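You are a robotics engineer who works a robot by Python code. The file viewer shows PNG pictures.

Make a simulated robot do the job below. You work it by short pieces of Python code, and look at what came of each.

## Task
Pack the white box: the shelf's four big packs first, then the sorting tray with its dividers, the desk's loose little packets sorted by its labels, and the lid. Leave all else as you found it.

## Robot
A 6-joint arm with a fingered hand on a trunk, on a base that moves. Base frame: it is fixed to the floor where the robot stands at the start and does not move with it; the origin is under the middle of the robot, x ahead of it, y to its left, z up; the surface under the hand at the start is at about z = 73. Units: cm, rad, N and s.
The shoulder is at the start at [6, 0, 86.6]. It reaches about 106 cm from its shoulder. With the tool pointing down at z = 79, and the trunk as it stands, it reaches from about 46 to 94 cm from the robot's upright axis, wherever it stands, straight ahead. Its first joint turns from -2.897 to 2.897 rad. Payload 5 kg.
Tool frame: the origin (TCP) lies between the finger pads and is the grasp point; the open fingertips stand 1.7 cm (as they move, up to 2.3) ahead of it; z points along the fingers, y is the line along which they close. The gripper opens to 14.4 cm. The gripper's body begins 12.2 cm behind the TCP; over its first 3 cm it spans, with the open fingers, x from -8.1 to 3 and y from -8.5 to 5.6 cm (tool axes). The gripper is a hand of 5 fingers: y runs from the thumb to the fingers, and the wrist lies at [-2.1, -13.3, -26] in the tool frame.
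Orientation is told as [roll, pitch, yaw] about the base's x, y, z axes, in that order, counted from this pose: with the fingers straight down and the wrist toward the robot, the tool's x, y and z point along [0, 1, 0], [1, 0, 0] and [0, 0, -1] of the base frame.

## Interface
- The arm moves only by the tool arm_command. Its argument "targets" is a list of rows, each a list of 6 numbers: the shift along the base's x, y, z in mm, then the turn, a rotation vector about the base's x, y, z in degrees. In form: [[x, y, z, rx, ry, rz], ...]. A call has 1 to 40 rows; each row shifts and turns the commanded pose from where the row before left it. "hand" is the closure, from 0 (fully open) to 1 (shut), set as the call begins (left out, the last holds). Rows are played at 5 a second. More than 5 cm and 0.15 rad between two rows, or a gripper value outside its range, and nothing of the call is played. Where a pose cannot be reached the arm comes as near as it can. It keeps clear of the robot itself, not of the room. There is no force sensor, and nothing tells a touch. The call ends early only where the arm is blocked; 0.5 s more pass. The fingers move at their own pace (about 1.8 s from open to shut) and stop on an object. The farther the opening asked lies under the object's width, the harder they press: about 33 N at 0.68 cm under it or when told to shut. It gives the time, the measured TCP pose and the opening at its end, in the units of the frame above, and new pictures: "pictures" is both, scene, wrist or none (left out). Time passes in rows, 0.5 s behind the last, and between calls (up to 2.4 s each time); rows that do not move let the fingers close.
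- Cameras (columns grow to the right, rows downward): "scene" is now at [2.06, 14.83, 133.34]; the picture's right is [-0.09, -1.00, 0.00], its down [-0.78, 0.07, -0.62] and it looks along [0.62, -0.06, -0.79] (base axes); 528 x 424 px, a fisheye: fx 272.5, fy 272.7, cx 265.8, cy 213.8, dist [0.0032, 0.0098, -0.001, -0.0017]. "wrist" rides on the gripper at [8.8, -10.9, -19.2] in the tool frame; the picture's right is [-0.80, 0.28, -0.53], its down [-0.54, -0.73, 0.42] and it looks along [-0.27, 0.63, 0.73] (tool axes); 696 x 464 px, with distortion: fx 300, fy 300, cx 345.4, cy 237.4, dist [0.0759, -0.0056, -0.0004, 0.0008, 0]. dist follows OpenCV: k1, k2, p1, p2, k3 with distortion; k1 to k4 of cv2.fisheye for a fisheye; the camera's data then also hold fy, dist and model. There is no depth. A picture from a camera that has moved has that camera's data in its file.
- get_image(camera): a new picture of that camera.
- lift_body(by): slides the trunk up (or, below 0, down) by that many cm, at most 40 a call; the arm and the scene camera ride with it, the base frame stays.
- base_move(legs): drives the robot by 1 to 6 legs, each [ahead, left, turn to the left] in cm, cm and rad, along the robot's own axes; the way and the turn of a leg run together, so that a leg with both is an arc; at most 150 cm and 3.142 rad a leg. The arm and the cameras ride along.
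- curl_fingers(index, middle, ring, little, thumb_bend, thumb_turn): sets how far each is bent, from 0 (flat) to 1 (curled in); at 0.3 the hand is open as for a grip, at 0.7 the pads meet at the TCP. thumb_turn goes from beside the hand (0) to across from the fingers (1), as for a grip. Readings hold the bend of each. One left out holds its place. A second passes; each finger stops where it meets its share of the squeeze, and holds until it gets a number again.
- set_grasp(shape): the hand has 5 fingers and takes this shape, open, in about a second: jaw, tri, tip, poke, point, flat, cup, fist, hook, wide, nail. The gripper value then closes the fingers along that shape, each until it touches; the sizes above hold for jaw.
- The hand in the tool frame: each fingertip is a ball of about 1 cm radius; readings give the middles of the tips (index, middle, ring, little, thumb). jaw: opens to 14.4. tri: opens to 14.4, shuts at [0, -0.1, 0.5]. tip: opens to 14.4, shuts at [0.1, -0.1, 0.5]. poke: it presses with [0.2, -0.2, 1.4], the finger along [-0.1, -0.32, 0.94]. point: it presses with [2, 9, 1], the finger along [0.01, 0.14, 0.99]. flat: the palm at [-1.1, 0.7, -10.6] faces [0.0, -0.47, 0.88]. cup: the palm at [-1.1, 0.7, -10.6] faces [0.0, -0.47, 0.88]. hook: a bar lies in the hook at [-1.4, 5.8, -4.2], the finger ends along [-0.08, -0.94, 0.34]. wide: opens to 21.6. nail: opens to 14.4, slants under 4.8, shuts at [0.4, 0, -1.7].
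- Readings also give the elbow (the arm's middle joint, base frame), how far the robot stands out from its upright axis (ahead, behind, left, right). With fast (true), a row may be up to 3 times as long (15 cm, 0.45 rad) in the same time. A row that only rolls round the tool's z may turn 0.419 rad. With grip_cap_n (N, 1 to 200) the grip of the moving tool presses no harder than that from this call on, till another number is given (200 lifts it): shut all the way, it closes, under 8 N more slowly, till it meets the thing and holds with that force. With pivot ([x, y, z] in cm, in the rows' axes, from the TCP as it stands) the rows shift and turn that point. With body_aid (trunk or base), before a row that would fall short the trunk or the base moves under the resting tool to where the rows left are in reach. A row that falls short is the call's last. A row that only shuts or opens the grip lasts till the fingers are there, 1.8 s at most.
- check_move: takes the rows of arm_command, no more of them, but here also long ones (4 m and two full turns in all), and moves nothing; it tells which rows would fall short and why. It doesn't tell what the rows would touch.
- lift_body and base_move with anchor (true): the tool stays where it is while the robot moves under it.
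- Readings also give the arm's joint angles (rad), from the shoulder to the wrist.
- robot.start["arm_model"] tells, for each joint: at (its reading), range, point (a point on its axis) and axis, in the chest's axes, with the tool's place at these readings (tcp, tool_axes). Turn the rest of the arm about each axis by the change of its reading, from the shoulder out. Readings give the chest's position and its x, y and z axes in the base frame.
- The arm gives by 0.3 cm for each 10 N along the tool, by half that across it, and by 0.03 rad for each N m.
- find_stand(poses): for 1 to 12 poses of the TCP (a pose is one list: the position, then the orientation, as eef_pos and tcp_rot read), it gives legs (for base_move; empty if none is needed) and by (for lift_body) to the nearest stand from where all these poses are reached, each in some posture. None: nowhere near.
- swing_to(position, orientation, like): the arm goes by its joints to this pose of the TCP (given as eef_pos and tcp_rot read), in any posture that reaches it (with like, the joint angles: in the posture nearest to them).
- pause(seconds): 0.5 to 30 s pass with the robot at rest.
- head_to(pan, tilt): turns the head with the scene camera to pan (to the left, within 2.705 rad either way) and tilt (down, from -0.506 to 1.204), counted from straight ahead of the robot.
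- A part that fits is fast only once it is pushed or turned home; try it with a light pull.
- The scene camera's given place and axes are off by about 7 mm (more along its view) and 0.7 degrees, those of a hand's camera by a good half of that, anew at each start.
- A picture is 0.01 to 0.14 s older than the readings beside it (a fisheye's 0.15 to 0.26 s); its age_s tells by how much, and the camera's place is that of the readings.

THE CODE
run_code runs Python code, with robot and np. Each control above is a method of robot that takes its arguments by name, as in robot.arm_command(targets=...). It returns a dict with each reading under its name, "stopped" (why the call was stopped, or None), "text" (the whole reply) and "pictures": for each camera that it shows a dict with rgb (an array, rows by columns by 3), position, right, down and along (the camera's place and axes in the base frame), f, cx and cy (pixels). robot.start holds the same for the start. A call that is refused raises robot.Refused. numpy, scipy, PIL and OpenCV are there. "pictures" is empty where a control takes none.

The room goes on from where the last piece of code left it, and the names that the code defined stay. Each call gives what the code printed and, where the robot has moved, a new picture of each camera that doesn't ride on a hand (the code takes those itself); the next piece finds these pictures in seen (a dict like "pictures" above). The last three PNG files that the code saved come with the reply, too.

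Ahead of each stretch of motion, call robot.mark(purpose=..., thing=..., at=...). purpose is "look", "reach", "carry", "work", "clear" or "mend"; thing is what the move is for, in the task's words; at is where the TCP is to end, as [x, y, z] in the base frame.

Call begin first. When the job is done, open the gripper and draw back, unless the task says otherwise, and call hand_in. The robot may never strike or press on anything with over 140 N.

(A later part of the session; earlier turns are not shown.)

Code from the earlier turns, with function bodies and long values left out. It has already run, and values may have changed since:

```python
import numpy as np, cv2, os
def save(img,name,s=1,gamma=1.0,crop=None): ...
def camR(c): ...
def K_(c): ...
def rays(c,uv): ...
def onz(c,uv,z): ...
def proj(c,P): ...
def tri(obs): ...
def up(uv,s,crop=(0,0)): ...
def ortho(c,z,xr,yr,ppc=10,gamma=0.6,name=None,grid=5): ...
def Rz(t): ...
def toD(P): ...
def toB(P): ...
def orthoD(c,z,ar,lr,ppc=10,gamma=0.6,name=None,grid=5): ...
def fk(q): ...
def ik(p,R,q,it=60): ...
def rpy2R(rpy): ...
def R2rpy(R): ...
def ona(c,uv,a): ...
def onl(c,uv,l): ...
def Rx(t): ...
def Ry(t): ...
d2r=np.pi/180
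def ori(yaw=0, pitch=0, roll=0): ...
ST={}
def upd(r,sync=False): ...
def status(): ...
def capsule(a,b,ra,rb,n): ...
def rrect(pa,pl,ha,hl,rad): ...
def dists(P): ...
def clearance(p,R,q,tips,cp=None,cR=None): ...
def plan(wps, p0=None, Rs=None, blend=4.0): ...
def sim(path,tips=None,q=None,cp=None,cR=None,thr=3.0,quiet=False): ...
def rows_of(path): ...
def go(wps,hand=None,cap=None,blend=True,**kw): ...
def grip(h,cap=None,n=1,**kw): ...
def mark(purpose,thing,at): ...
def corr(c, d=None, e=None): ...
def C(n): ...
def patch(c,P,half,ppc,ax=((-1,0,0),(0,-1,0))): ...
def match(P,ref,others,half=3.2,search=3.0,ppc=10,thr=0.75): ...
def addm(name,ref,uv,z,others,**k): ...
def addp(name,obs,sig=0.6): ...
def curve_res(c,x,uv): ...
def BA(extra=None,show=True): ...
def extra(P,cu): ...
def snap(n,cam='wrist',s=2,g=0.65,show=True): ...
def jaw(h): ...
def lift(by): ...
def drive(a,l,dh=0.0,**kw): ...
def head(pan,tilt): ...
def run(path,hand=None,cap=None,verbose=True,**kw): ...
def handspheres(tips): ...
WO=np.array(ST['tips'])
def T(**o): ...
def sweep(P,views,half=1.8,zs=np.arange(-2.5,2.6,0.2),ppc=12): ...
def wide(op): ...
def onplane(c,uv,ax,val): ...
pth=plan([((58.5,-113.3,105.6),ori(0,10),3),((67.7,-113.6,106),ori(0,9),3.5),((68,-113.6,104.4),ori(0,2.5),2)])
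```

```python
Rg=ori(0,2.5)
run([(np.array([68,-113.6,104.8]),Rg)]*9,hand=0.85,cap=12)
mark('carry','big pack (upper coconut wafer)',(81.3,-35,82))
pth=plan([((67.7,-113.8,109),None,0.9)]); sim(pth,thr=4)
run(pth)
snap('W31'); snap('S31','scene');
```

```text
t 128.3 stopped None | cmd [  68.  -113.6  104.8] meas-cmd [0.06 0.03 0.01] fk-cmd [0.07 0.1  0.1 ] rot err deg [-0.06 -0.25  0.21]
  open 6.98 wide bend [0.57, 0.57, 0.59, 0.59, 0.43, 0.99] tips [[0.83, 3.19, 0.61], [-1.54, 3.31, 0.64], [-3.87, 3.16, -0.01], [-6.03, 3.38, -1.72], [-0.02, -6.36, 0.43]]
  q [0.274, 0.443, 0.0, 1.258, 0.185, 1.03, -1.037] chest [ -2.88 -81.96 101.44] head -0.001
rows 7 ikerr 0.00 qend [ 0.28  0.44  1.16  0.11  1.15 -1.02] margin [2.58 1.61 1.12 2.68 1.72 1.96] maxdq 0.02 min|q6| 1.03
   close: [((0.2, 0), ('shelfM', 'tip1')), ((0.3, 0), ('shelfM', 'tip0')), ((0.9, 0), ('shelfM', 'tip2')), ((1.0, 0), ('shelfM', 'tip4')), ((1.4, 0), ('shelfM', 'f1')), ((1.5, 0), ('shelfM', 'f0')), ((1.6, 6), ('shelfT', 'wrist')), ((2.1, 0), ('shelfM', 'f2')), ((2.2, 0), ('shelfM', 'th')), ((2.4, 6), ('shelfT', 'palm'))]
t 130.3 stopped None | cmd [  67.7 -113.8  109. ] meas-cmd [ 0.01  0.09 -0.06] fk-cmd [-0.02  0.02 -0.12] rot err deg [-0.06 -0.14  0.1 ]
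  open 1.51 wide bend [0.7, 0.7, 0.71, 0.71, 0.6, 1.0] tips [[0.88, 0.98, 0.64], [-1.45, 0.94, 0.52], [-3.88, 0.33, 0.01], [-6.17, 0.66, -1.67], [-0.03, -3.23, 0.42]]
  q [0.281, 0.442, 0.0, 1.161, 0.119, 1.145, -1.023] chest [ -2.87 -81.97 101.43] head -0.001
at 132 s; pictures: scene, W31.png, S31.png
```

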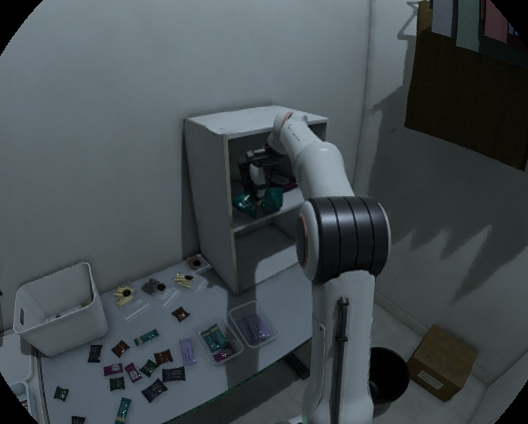

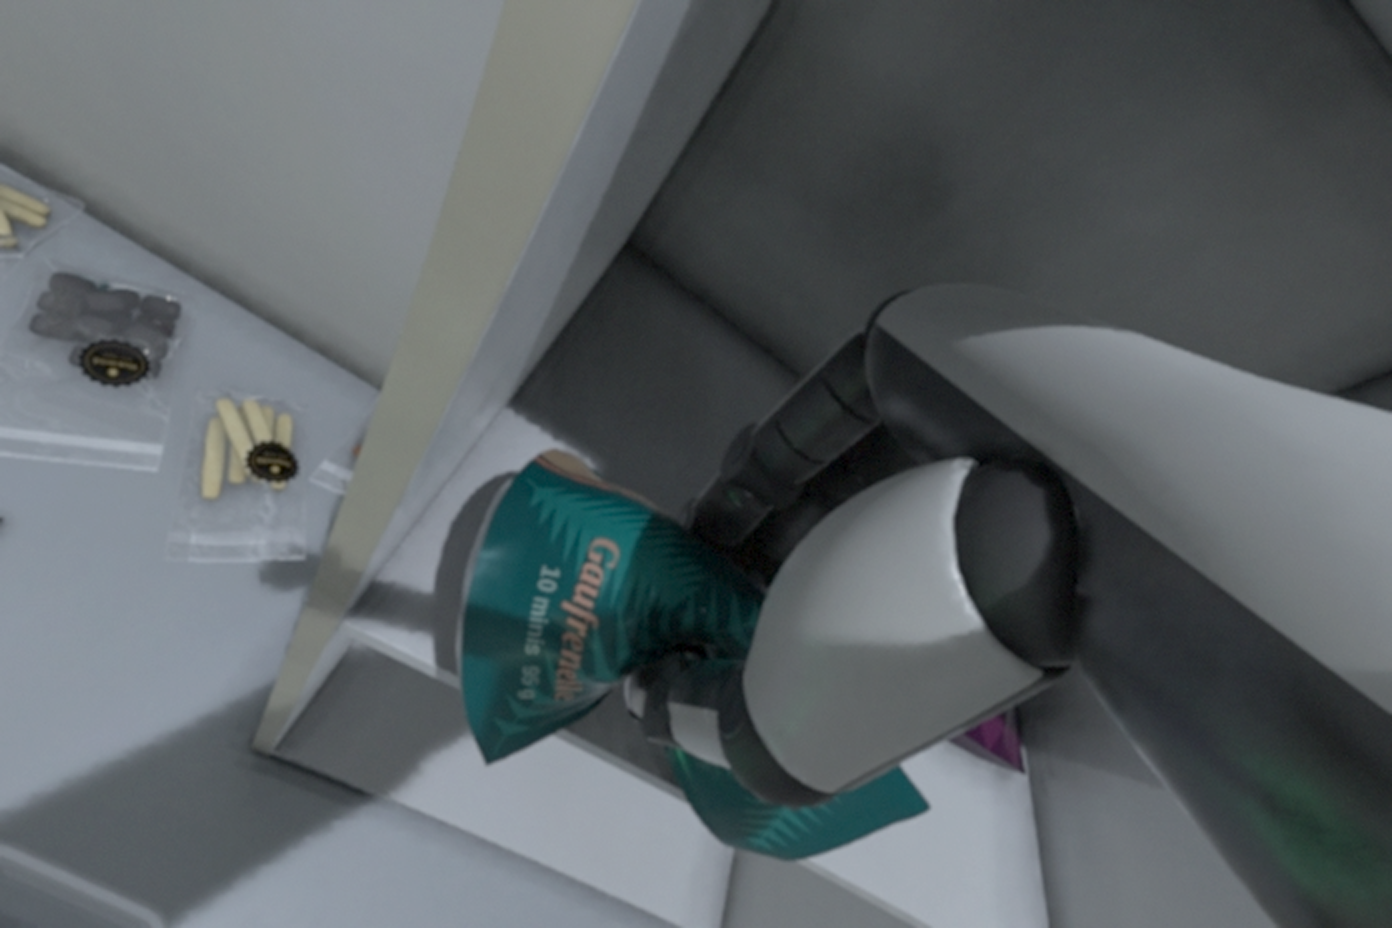

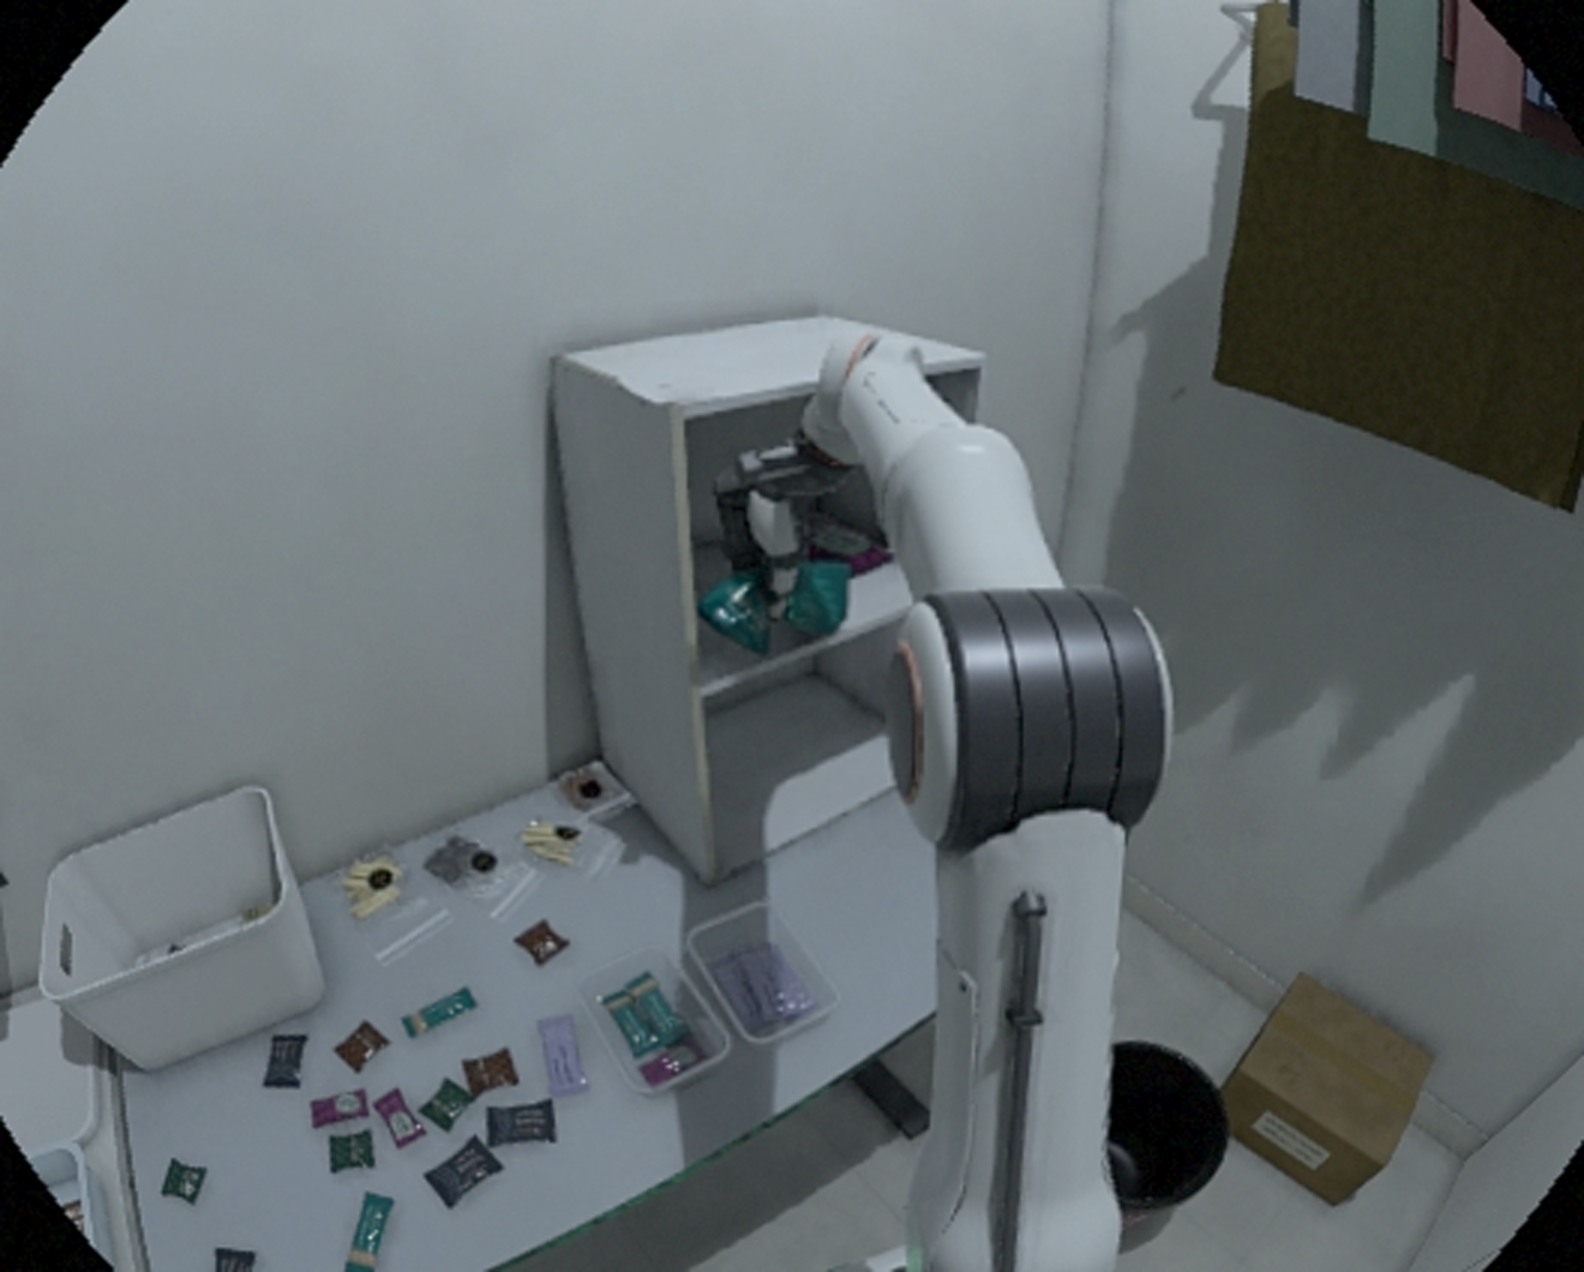

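```python
pth=plan([((54,-114,109),None,3),((52,-102,107),ori(0,0),3.5)])
q=sim(pth)
cpB=np.array([4,-56,101.5]); pB=pth[-1][0]+cpB-ST['cp']; print(pB)
p3=plan([((68,-48,105),None,3.5),((81.3,-35,103),ori(6,-3),3.5),((81.3,-35,88),None,3),((81.3,-35,82),None,2)],pB,pth[-1][1])
sim(p3,q=q,cp=cpB)
run(pth)
drive(4,-56)
pth=plan([((68,-48,105),None,3.5),((81.3,-35.2,103),ori(6,-3),3.5),((81.3,-35.2,87),None,3)])
run(pth)
snap('W32');
```

```text
rows 10 ikerr 0.00 qend [ 0.23 -0.1   1.87  0.15  0.98 -0.97] margin [2.45 1.36 0.7  2.63 1.72 1.8 ] maxdq 0.10 min|q6| 0.98
   close: [((2.3, 0), ('shelfT', 'wrist')), ((2.9, 0), ('shelfT', 'palm'))]
[ 58.87 -76.03 107.07]
rows 24 ikerr 0.00 qend [-0.6   0.69  1.41 -0.39  0.54  0.26] margin [2.26 1.34 0.66 2.45 1.86 2.03] maxdq 0.14 min|q6| 0.54
   close: []
t 136.5 stopped None | cmd [  52. -102.  107.] meas-cmd [-0.12  0.2   0.07] fk-cmd [-0.32  0.05  0.03] rot err deg [-0.11 -0.06 -0.07]
  open 0.17 wide bend [0.7, 0.71, 0.71, 0.71, 0.63, 1.0] tips [[0.93, 0.38, 0.61], [-1.53, 0.42, 0.61], [-3.91, 0.28, -0.03], [-6.17, 0.66, -1.67], [-0.04, -2.77, 0.47]]
  q [0.229, -0.106, 0.0, 1.871, 0.148, 0.981, -0.97] chest [ -3.09 -81.93 101.55] head -0.001
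t 138.6 stopped None | cmd [ 58.92 -75.8  106.99] meas-cmd [ 0.02 -0.02  0.02] fk-cmd [-0.02  0.02 -0.02] rot err deg [ 0.02 -0.01 -0.03]
  open 0.17 wide bend [0.7, 0.71, 0.71, 0.71, 0.63, 1.0] tips [[0.93, 0.38, 0.61], [-1.6, 0.3, 0.58], [-3.91, 0.28, -0.03], [-6.17, 0.66, -1.67], [-0.18, -2.72, 0.52]]
  q [0.23, -0.106, 0.0, 1.869, 0.148, 0.984, -0.972] chest [  4.14 -55.75 101.4 ] head -0.008
t 144.1 stopped None | cmd [ 81.3 -35.2  87. ] meas-cmd [0.04 0.07 0.04] fk-cmd [0.07 0.11 0.07] rot err deg [-0.14 -0.02 -0.11]
  open 0.17 wide bend [0.7, 0.71, 0.71, 0.71, 0.63, 1.0] tips [[0.93, 0.38, 0.61], [-1.6, 0.3, 0.58], [-3.91, 0.28, -0.03], [-6.17, 0.66, -1.67], [-0.18, -2.72, 0.52]]
  q [-0.593, 0.623, 0.0, 1.393, -0.372, 0.635, 0.183] chest [  4.28 -55.55 101.49] head -0.008
at 144 s; pictures: scene, W32.png
```

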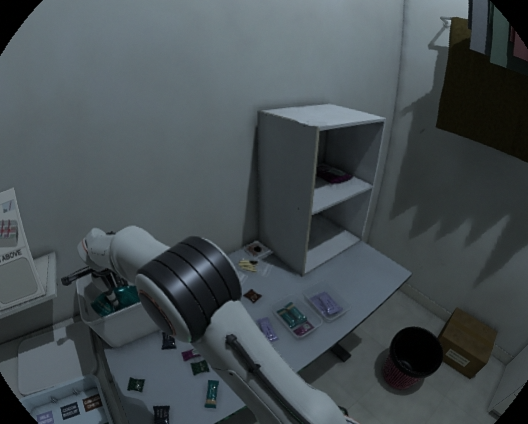

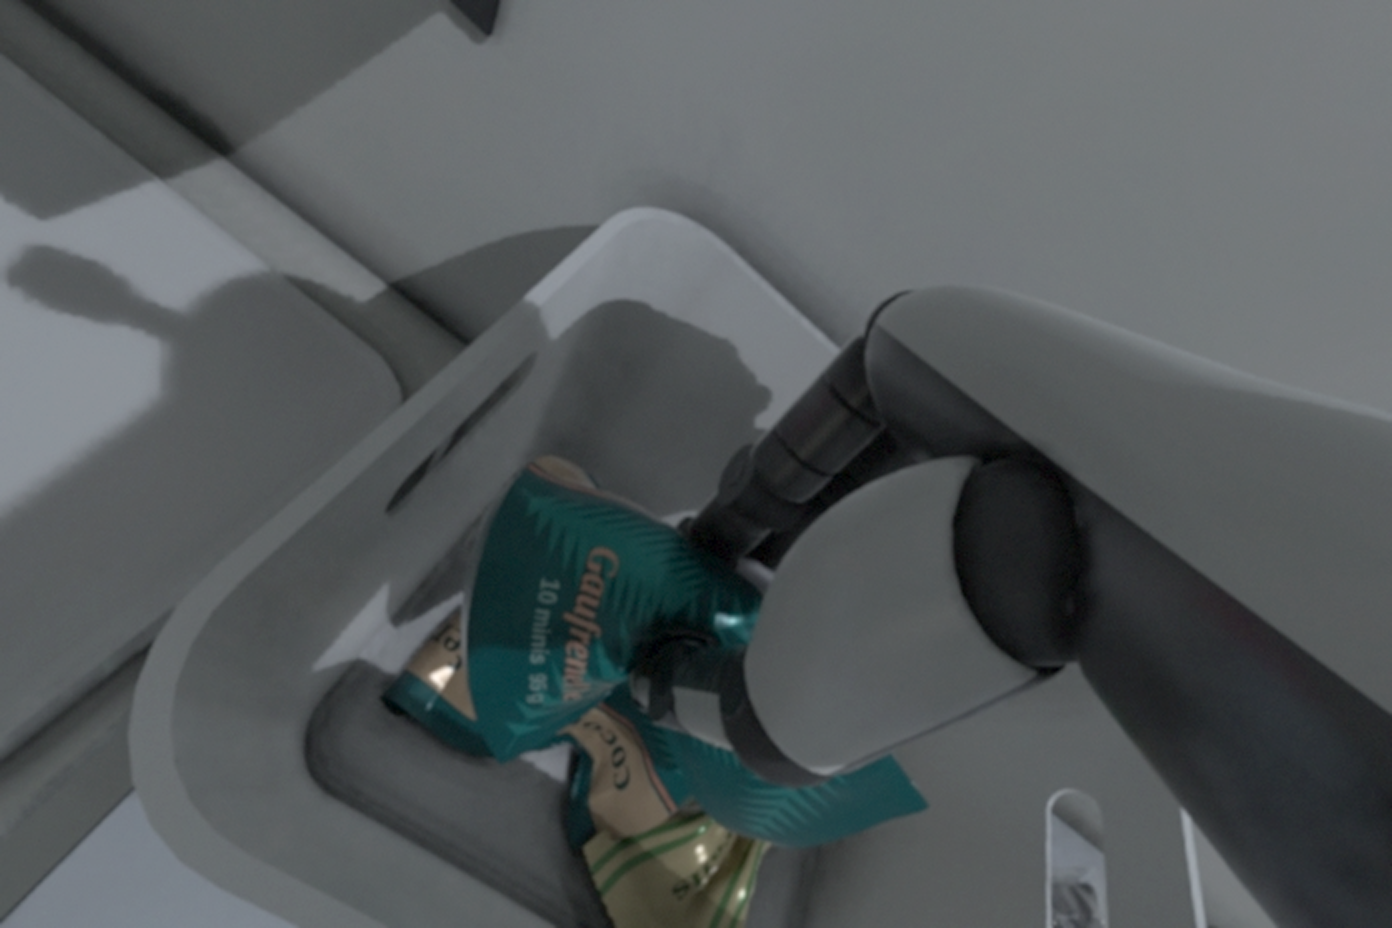

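```python
pth=plan([((80.6,-34.3,80.3),None,2.5)]); sim(pth,jaw(0.33))
run(pth)
mark('clear','big pack (upper coconut wafer)',(80,-40,100))
grip(0.55)
snap('W33',show=False)
pth=plan([((80.6,-35,89),None,3),((80,-41,100),ori(4,-5))]); sim(pth); run(pth)
snap('W34');
```

```text
rows 5 ikerr 0.00 qend [-0.61  0.69  1.46 -0.41  0.49  0.32] margin [2.25 1.37 1.11 2.46 2.23 2.69] maxdq 0.05 min|q6| 0.49
   close: [((1.7, 2), ('box', 'f2')), ((1.9, 4), ('box', 'f3')), ((2.0, 4), ('box', 'f1')), ((2.1, 4), ('box', 'f0')), ((2.5, 4), ('box', 'th')), ((2.5, 4), ('box', 'tip4'))]
t 148.4 stopped None | cmd [ 80.6 -34.3  80.3] meas-cmd [ 0.08 -0.   -0.02] fk-cmd [0.11 0.04 0.05] rot err deg [-0.14 -0.02 -0.06]
  open 0.17 wide bend [0.7, 0.71, 0.71, 0.71, 0.63, 1.0] tips [[0.93, 0.38, 0.61], [-1.6, 0.3, 0.58], [-3.91, 0.28, -0.03], [-6.17, 0.66, -1.67], [-0.18, -2.72, 0.52]]
  q [-0.609, 0.695, 0.0, 1.452, -0.412, 0.492, 0.319] chest [  4.28 -55.55 101.5 ] head -0.008
t 149.6 stopped None | cmd [ 80.6 -34.3  80.3] meas-cmd [ 0.08 -0.    0.01] fk-cmd [0.05 0.06 0.03] rot err deg [-0.14 -0.02 -0.11]
  open 9.8 wide bend [0.43, 0.43, 0.43, 0.45, 0.43, 0.99] tips [[0.96, 5.92, 0.63], [-1.62, 5.85, 0.63], [-3.93, 5.91, 0.1], [-5.92, 5.58, -1.63], [-0.01, -5.99, 0.37]]
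  q [-0.609, 0.695, 0.0, 1.452, -0.41, 0.494, 0.318] chest [  4.27 -55.55 101.5 ] head -0.008
rows 8 ikerr 0.00 qend [-0.51  0.47  1.29 -0.35  0.96 -0.06] margin [2.25 1.36 1.11 2.45 1.9  2.68] maxdq 0.10 min|q6| 0.49
   close: [((1.9, 0), ('box', 'f2')), ((2.1, 0), ('box', 'f1')), ((2.3, 0), ('box', 'f0')), ((2.5, 0), ('box', 'th')), ((2.5, 0), ('box', 'tip4')), ((2.6, 0), ('box', 'f3'))]
t 151.9 stopped None | cmd [ 80. -41. 100.] meas-cmd [ 0.12 -0.02  0.  ] fk-cmd [0.06 0.16 0.06] rot err deg [ 0.17 -0.05 -0.15]
  open 9.82 wide bend [0.43, 0.43, 0.43, 0.45, 0.43, 0.99] tips [[0.96, 5.92, 0.63], [-1.62, 5.85, 0.63], [-3.93, 5.91, 0.1], [-5.92, 5.58, -1.63], [-0.01, -5.99, 0.37]]
  q [-0.51, 0.475, 0.0, 1.288, -0.354, 0.962, -0.054] chest [  4.26 -55.57 101.49] head -0.008
at 152 s; pictures: scene, W34.png
```

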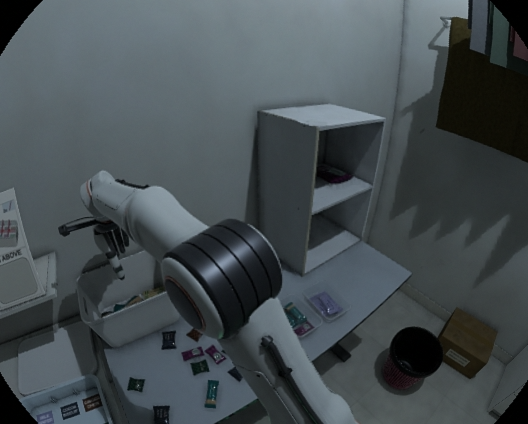

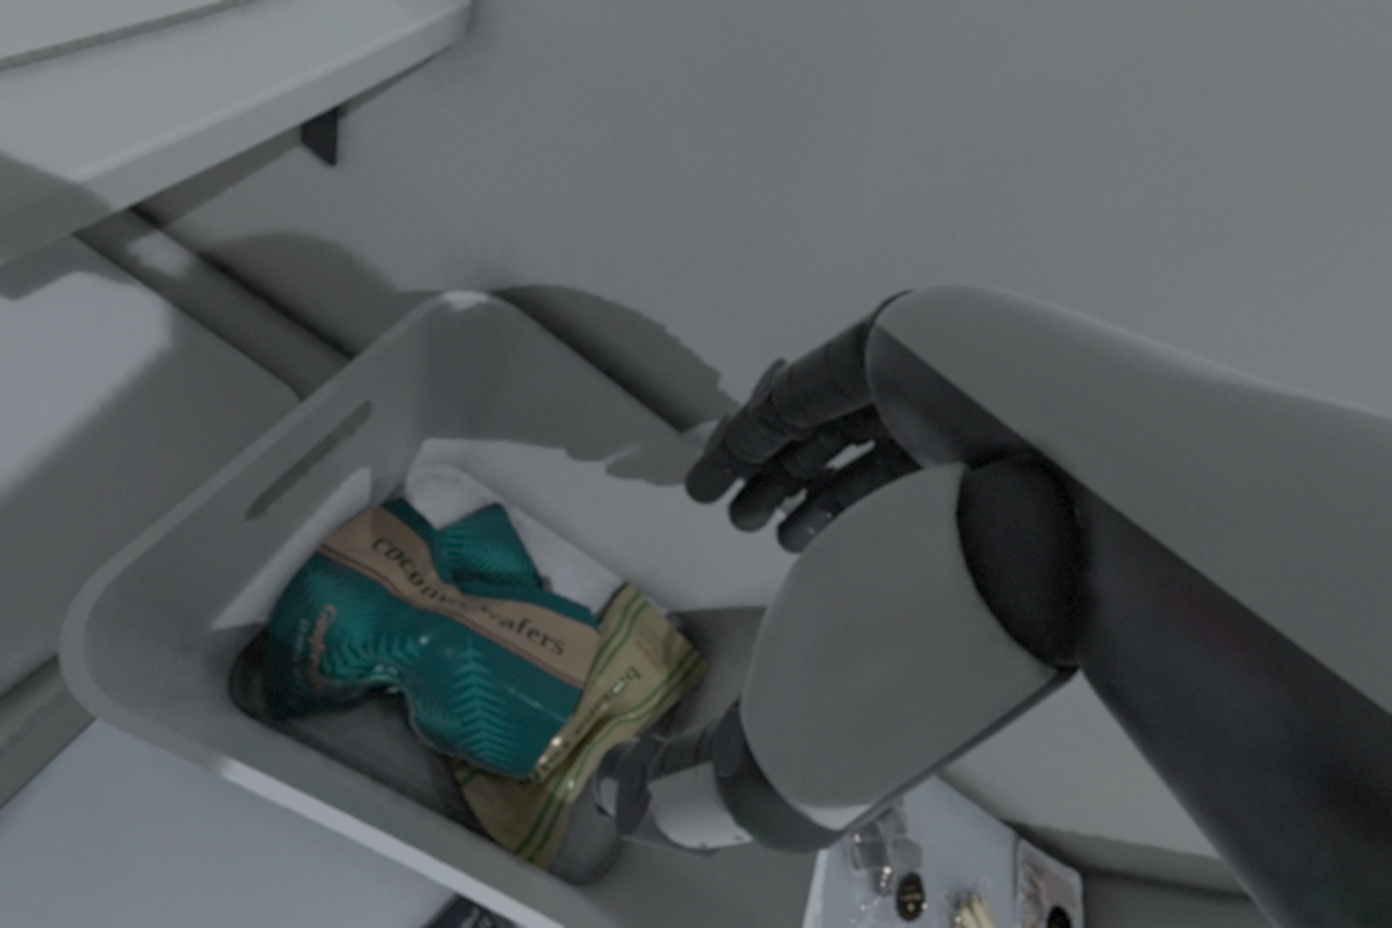

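```python
mark('reach','big pack (purple)',(70.6,-130.5,103))
pth=plan([((72,-52,104),None),((55,-84,108),ori(-5,2))])
q=sim(pth)
cpS=np.array([-2,-90,101.5]); pS=pth[-1][0]+cpS-ST['cp']; print(pS)
p2=plan([((53,-130.5,107),ori(0,8))],pS,pth[-1][1]); sim(p2,WO,q,cp=cpS)
w={}
for t in np.linspace(0,1,11):
    d=cpS-ST['cp']
    for k,v in clearance(pth[-1][0]+t*d,pth[-1][1],q,ST['tips'],ST['cp']+t*d).items():
        if v<min(4,w.get(k,9)): w[k]=round(float(v),1)
print(w)
if min(list(w.values())+[9])>1.5:
    run(pth)
    drive(-2,-90)
    run(plan([((54,-130.5,107),ori(0,8))]),hand=0.0)
    snap('W35'); snap('S35','scene',show=False)
    ortho(C('W35'),104.5,(60,96),(-144,-114),22,gamma=0.5,grid=2,name='a.png');
```

```text
rows 14 ikerr 0.00 qend [ 0.45 -0.1   1.86  0.24  1.04 -1.15] margin [2.35 1.35 0.69 2.51 1.83 1.85] maxdq 0.12 min|q6| 0.90
   close: []
[  48.74 -118.43  108.01]
rows 5 ikerr 0.00 qend [ 0.61  0.21  1.56  0.44  1.13 -1.52] margin [2.25 1.36 0.71 2.43 1.73 1.48] maxdq 0.12 min|q6| 1.04
   close: []
{('shelfL', 'f2'): 2.5, ('shelfL', 'f3'): 3.2, ('shelfL', 'f1'): 2.9, ('shelfL', 'f0'): 3.0}
t 155.9 stopped None | cmd [ 55. -84. 108.] meas-cmd [ 0.11 -0.03  0.02] fk-cmd [0.01 0.15 0.23] rot err deg [-0.17  0.12  0.29]
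  open 9.82 wide bend [0.43, 0.43, 0.43, 0.45, 0.43, 0.99] tips [[0.96, 5.92, 0.63], [-1.62, 5.85, 0.63], [-3.93, 5.91, 0.1], [-5.92, 5.58, -1.63], [-0.01, -5.99, 0.37]]
  q [0.438, -0.103, 0.0, 1.852, 0.232, 1.035, -1.147] chest [  4.08 -55.59 101.6 ] head -0.008
t 158.0 stopped None | cmd [  48.85 -119.01  108.02] meas-cmd [-0.02  0.02  0.03] fk-cmd [ 0.02 -0.02 -0.03] rot err deg [-0.02 -0.03  0.01]
  open 9.82 wide bend [0.43, 0.43, 0.43, 0.45, 0.43, 0.99] tips [[0.96, 5.92, 0.63], [-1.62, 5.85, 0.63], [-3.93, 5.91, 0.1], [-5.92, 5.58, -1.63], [-0.01, -5.99, 0.37]]
  q [0.442, -0.101, 0.0, 1.854, 0.234, 1.037, -1.148] chest [ -1.94 -90.69 101.57] head -0.003
t 159.6 stopped None | cmd [  54.  -130.5  107. ] meas-cmd [0.05 0.16 0.02] fk-cmd [ 0.14  0.29 -0.12] rot err deg [ 0.06 -0.14  0.17]
  open 21.54 wide bend [0.14, 0.15, 0.12, 0.0, 0.0, 1.0] tips [[0.85, 11.73, -2.49], [-1.58, 11.85, -2.43], [-3.88, 11.79, -2.84], [-6.56, 11.18, -5.77], [0.06, -12.09, -2.29]]
  q [0.586, 0.215, 0.0, 1.557, 0.433, 1.11, -1.491] chest [ -1.92 -90.48 101.46] head -0.003
at 160 s; pictures: scene, W35.png, a.png
```

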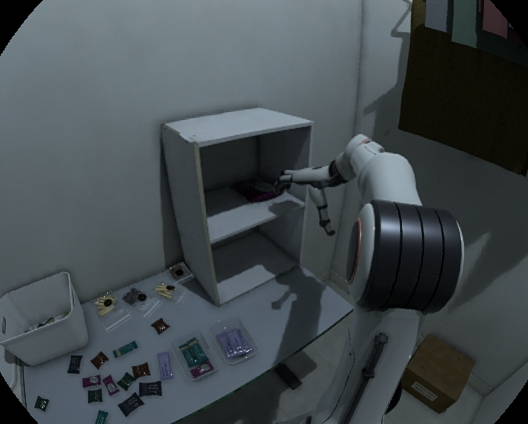

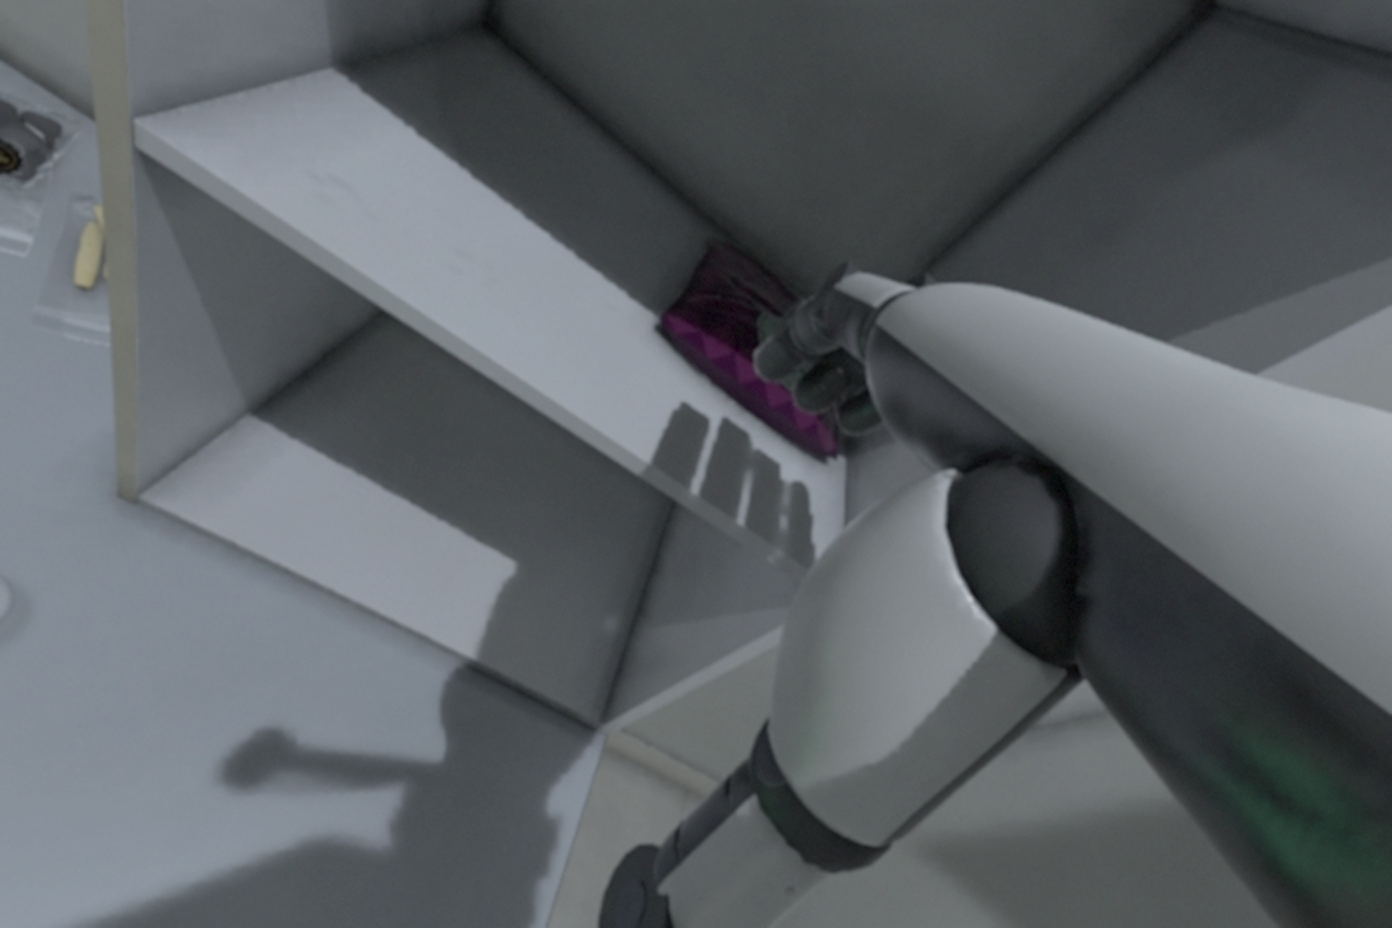

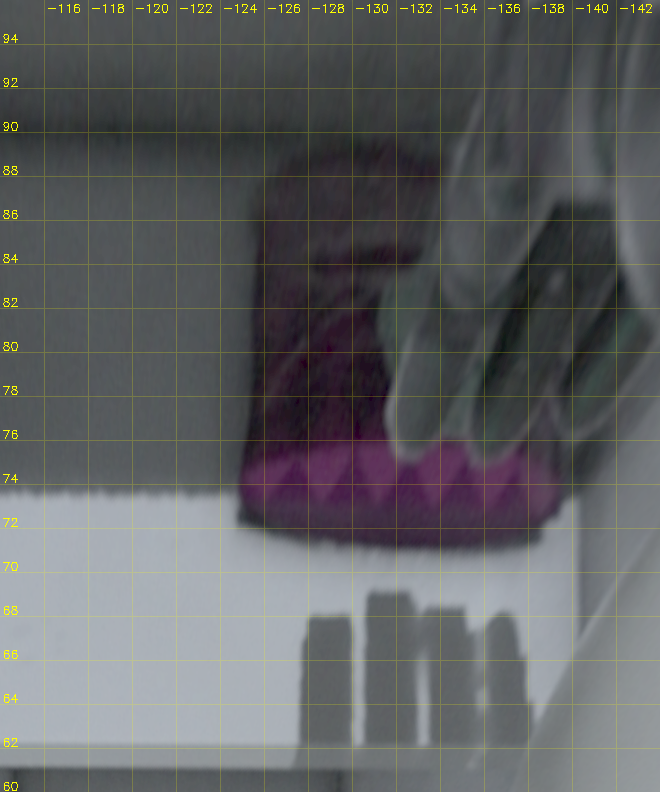

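```python
pth=plan([((69.2,-130.8,104.8),ori(0,10),4),((69.65,-130.8,102.45),ori(0,5),2)])
sim(pth,WO); run(pth,hand=0.0)
mark('work','big pack (purple)',(56.8,-124.5,102.45))
pth=plan([((56.8,-124.5,102.45),None,2.2)]); run(pth)
snap('W36')
ortho(C('W36'),104.3,(54,86),(-144,-112),22,gamma=0.5,grid=2,name='a.png');
```

```text
rows 7 ikerr 0.00 qend [ 0.39  0.61  1.08  0.27  1.08 -1.19] margin [2.28 1.45 1.01 2.43 1.75 1.51] maxdq 0.11 min|q6| 1.02
   close: [((1.6, 6), ('shelfM', 'tip1')), ((1.7, 6), ('shelfM', 'tip0')), ((2.1, 6), ('shelfM', 'tip2')), ((2.6, 6), ('shelfR', 'palm')), ((2.9, 6), ('shelfM', 'f1')), ((2.9, 6), ('shelfR', 'f3'))]
t 161.4 stopped None | cmd [  69.65 -130.8   102.45] meas-cmd [0.2  0.1  0.07] fk-cmd [ 0.12  0.15 -0.04] rot err deg [-0.23 -0.16  0.31]
  open 21.59 wide bend [0.14, 0.15, 0.12, 0.0, 0.0, 1.0] tips [[0.88, 11.8, -2.47], [-1.58, 11.85, -2.43], [-3.92, 11.87, -2.91], [-6.56, 11.18, -5.77], [0.06, -12.09, -2.29]]
  q [0.389, 0.607, 0.0, 1.086, 0.272, 1.07, -1.197] chest [ -1.88 -90.49 101.47] head -0.003
t 163.5 stopped None | cmd [  56.8  -124.5   102.45] meas-cmd [0.14 0.22 0.11] fk-cmd [0.06 0.23 0.03] rot err deg [-0.06 -0.21  0.04]
  open 21.59 wide bend [0.13, 0.15, 0.12, 0.0, 0.0, 1.0] tips [[0.88, 11.8, -2.47], [-1.55, 11.75, -2.36], [-3.92, 11.87, -2.91], [-6.56, 11.18, -5.77], [0.06, -12.09, -2.29]]
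  q [0.452, 0.183, 0.0, 1.688, 0.435, 0.937, -1.358] chest [ -1.92 -90.46 101.47] head -0.003
at 164 s; pictures: scene, W36.png, a.png
```

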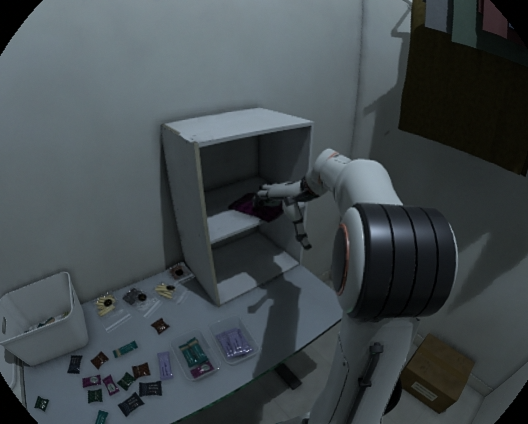

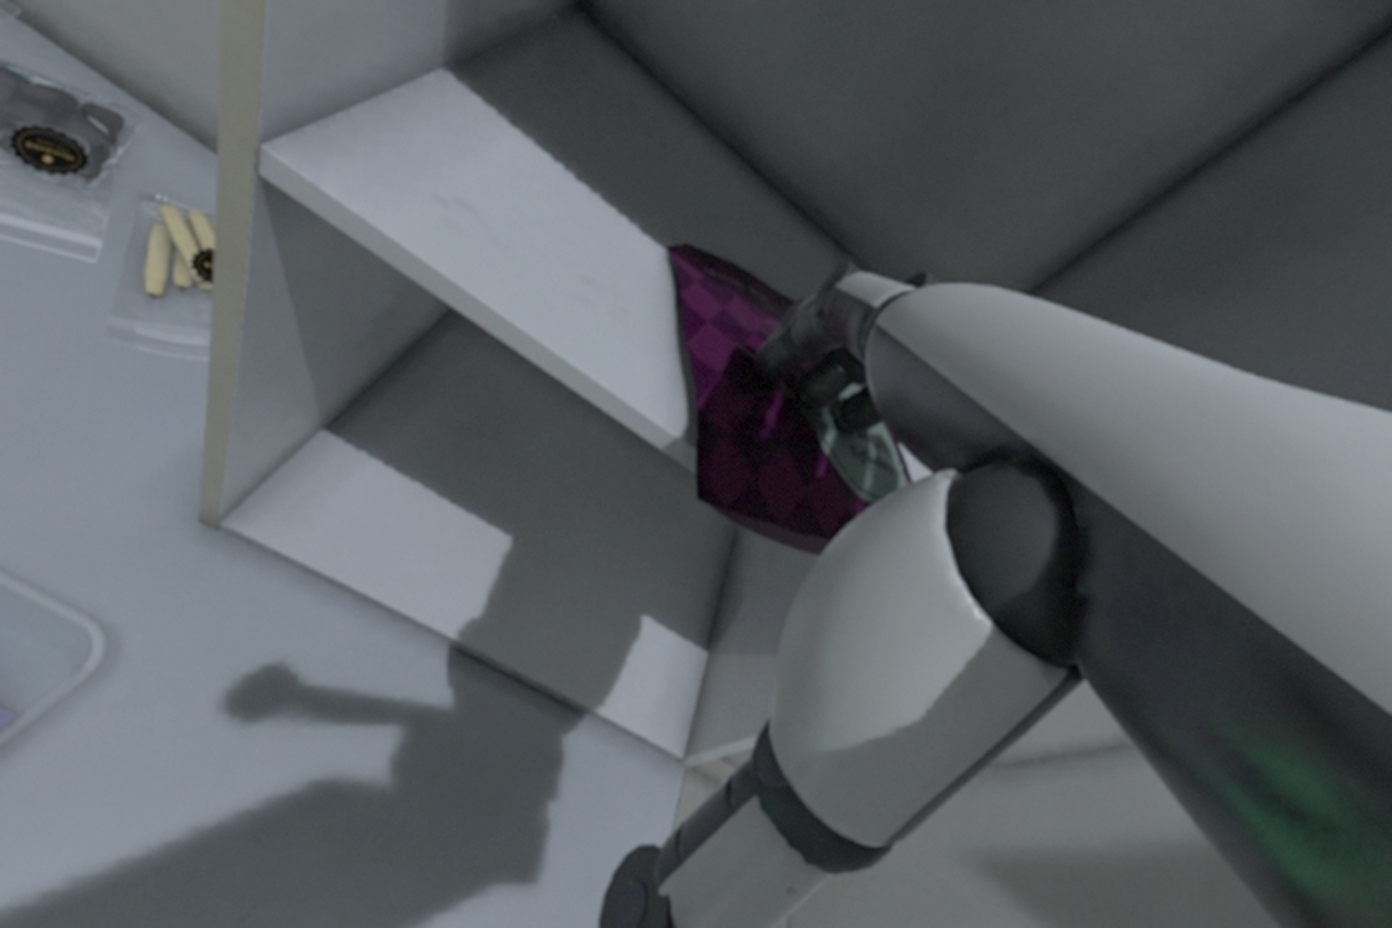

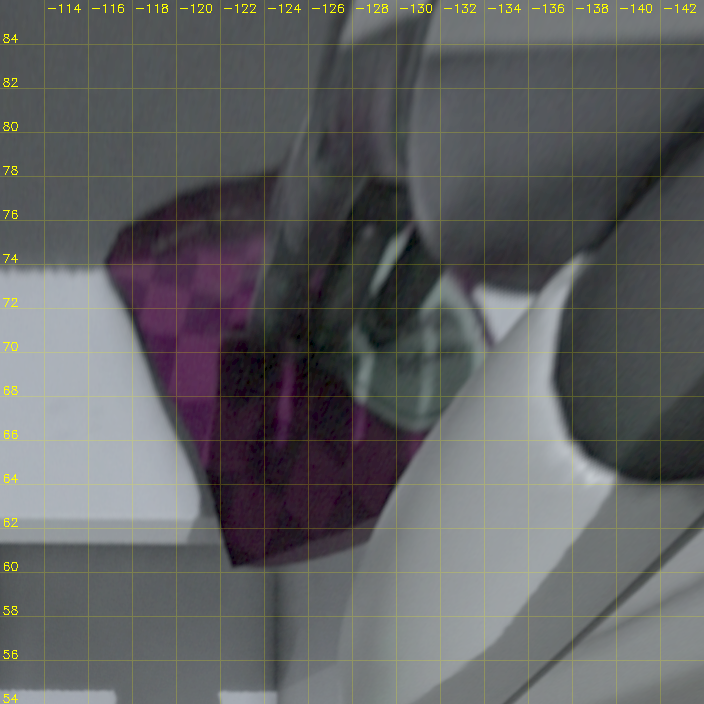

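```python
hd=21
Rg=Rz(hd*d2r)@ori(-90,20,-3); Ra=Rz(hd*d2r)@ori(-90,20,-13)
pg=np.array([69.7,-126.5,105.35])
pth=plan([((56,-124.5,106),ori(0,9),3),((52,-126,108),ori(-35,6),3.5),((57,-127,107.3),Ra,3.5),((69.2,-126.6,107.3),Ra,3.5),(pg+[0,0,-0.35],Rg,2)])
q=sim(pth,wide(17.2))
print(pg+wide(17.2)@Rg.T, pg+wide(10)@Rg.T,pg+wide(3)@Rg.T)
```

```text
rows 18 ikerr 0.00 qend [ 0.16  0.34  1.47 -0.6   0.74  0.91] margin [2.38 1.41 0.63 1.97 1.91 1.63] maxdq 0.36 min|q6| 0.48
   close: [((0.6, 0), ('shelfM', 'tip1')), ((0.7, 0), ('shelfM', 'tip0')), ((0.9, 17), ('shelfM', 'tip4')), ((1.0, 17), ('shelfM', 'tip2')), ((2.0, 0), ('shelfM', 'f1')), ((2.1, 0), ('shelfM', 'f0')), ((2.2, 17), ('shelfM', 'th')), ((2.3, 17), ('shelfM', 'f2')), ((2.7, 17), ('shelfM', 'tip3')), ((2.8, 17), ('shelfR', 'tip3'))]
[[  73.68 -135.16  106.8 ]
 [  71.54 -136.08  105.83]
 [  69.38 -137.02  105.6 ]
 [  66.28 -137.67  107.32]
 [  66.   -117.48  105.51]] [[  72.81 -131.74  105.47]
 [  70.66 -132.61  104.55]
 [  68.49 -133.57  104.34]
 [  65.75 -134.41  105.84]
 [  67.63 -120.79  104.72]] [[  71.57 -128.47  105.24]
 [  69.4  -129.35  104.37]
 [  67.23 -130.3   104.15]
 [  64.81 -131.36  105.23]
 [  68.9  -124.05  104.86]]
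at 164 s; pictures: none, as the robot has not moved
```

```python
mark('reach','big pack (purple)',pg)
run(pth[:3],hand=0.0,verbose=False)
run(pth[3:],hand=0.2,cap=12)
print(ST['pc']+ST['tips']@ST['Rc'].T)
snap('W37')
ortho(C('W37'),104.3,(54,86),(-144,-112),22,gamma=0.5,grid=2,name='a.png');
```

```text
t 168.6 stopped None | cmd [  69.7 -126.5  105. ] meas-cmd [0.12 0.1  0.  ] fk-cmd [ 0.14  0.25 -0.03] rot err deg [0.03 0.14 0.17]
  open 17.22 wide bend [0.25, 0.25, 0.24, 0.18, 0.0, 1.0] tips [[0.89, 9.56, -0.39], [-1.44, 9.54, -0.26], [-3.86, 9.71, -0.88], [-6.08, 9.41, -3.52], [0.03, -9.67, -0.59]]
  q [0.161, 0.337, 0.0, 1.463, -0.6, 0.75, 0.906] chest [ -1.88 -90.46 101.47] head -0.003
[[  73.76 -135.13  106.17]
 [  71.77 -135.92  105.25]
 [  69.52 -136.98  105.02]
 [  66.59 -137.69  106.72]
 [  66.07 -117.52  105.06]]
at 169 s; pictures: scene, W37.png, a.png
```

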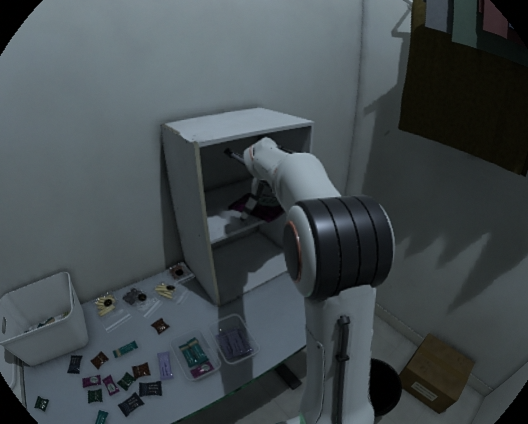

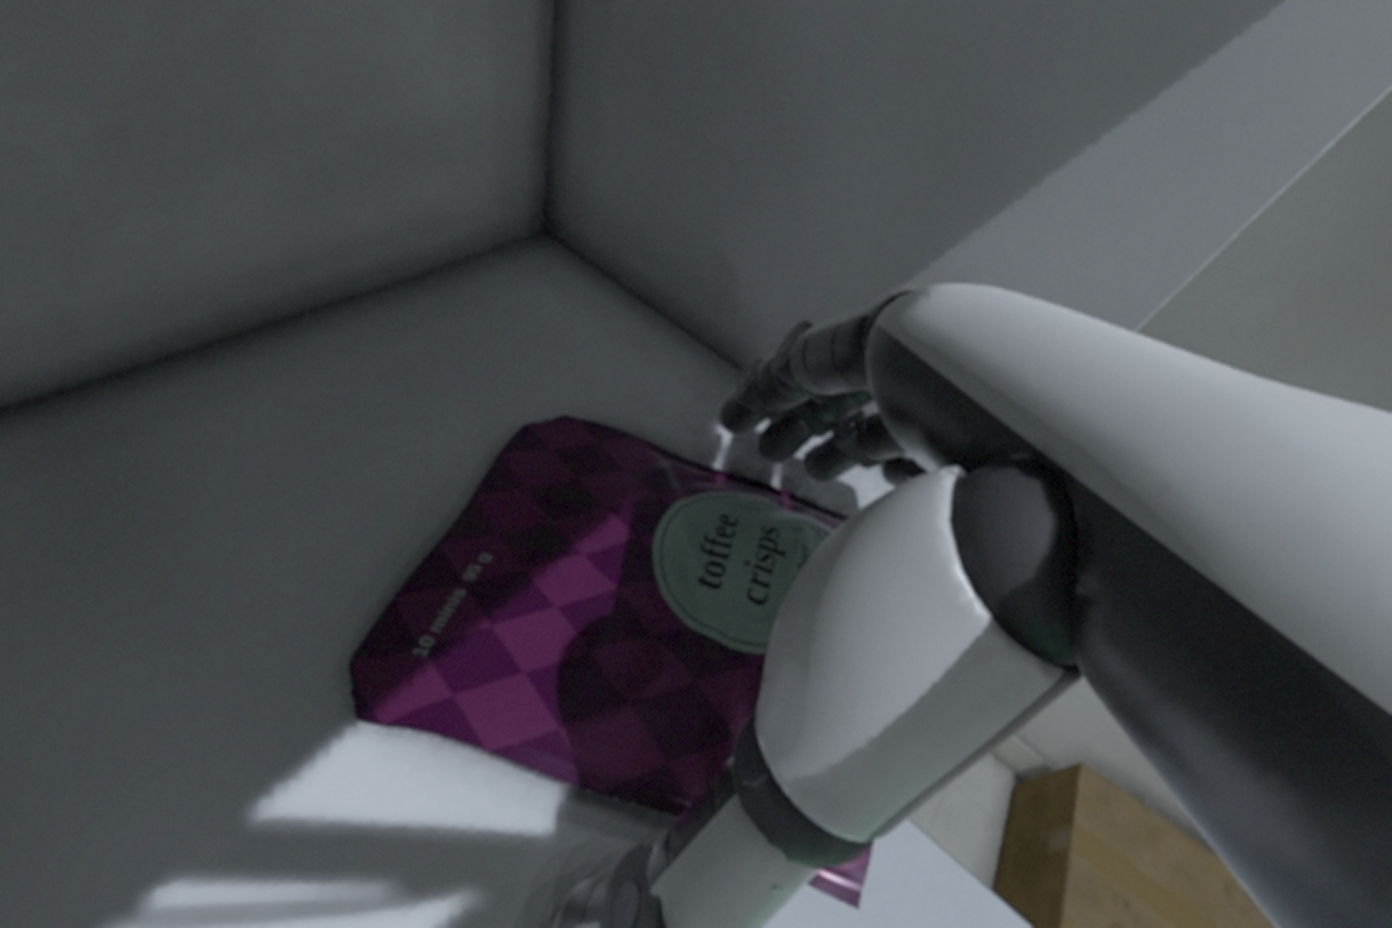

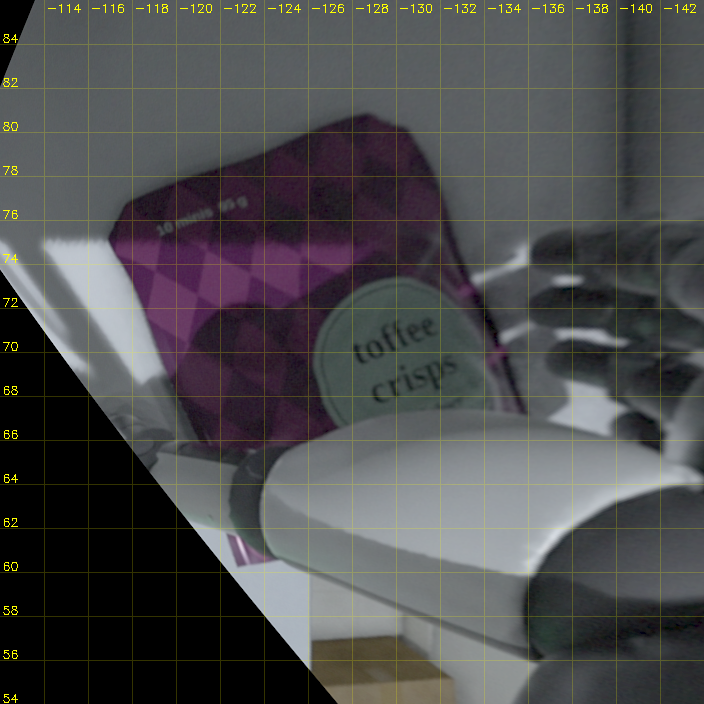

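```python
pg=np.array([70.6,-126.2,105.45])
run([(pg,Rg)]*10,hand=0.85,cap=12)
mark('carry','big pack (purple)',(80.5,-47,82))
pth=plan([((70,-126.3,107.4),None,0.8),((65,-127,107.8),Rz(hd*d2r)@ori(-90,17,-5),1.8)]); sim(pth,thr=3)
run(pth)
snap('W38');
```

```text
t 171.1 stopped None | cmd [  70.6  -126.2   105.45] meas-cmd [0.29 0.09 0.05] fk-cmd [0.09 0.18 0.11] rot err deg [-0.12  0.2   0.16]
  open 5.28 wide bend [0.62, 0.58, 0.59, 0.6, 0.54, 1.0] tips [[0.85, 2.63, 0.44], [-1.49, 3.25, 0.5], [-3.85, 3.12, 0.18], [-6.02, 3.2, -1.7], [0.04, -4.45, 0.41]]
  q [0.15, 0.354, 0.0, 1.426, -0.611, 0.775, 0.902] chest [ -1.88 -90.45 101.47] head -0.003
rows 8 ikerr 0.00 qend [ 0.18  0.22  1.56 -0.65  0.78  0.87] margin [2.68 1.68 1.01 2.21 2.06 2.1 ] maxdq 0.05 min|q6| 0.77
   close: [((0.0, 0), ('shelfM', 'tip2')), ((0.5, 0), ('shelfM', 'tip1')), ((0.7, 0), ('shelfM', 'tip4')), ((1.0, 0), ('shelfM', 'tip3')), ((1.1, 0), ('shelfM', 'f2')), ((1.1, 4), ('shelfT', 'cam')), ((1.4, 0), ('shelfM', 'tip0')), ((1.5, 4), ('shelfT', 'stalk')), ((1.6, 0), ('shelfM', 'f1')), ((2.0, 0), ('shelfM', 'f3'))]
t 173.3 stopped None | cmd [  65.  -127.   107.8] meas-cmd [ 0.09  0.08 -0.01] fk-cmd [ 0.1   0.23 -0.06] rot err deg [-0.01 -0.08  0.3 ]
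  open 1.2 wide bend [0.71, 0.7, 0.71, 0.71, 0.6, 1.0] tips [[0.75, 0.76, 0.52], [-1.62, 0.95, 0.59], [-3.8, 0.55, 0.13], [-5.97, 0.56, -1.7], [0.04, -3.02, 0.36]]
  q [0.182, 0.215, 0.0, 1.559, -0.649, 0.78, 0.867] chest [ -1.89 -90.46 101.47] head -0.003
at 174 s; pictures: scene, W38.png
```

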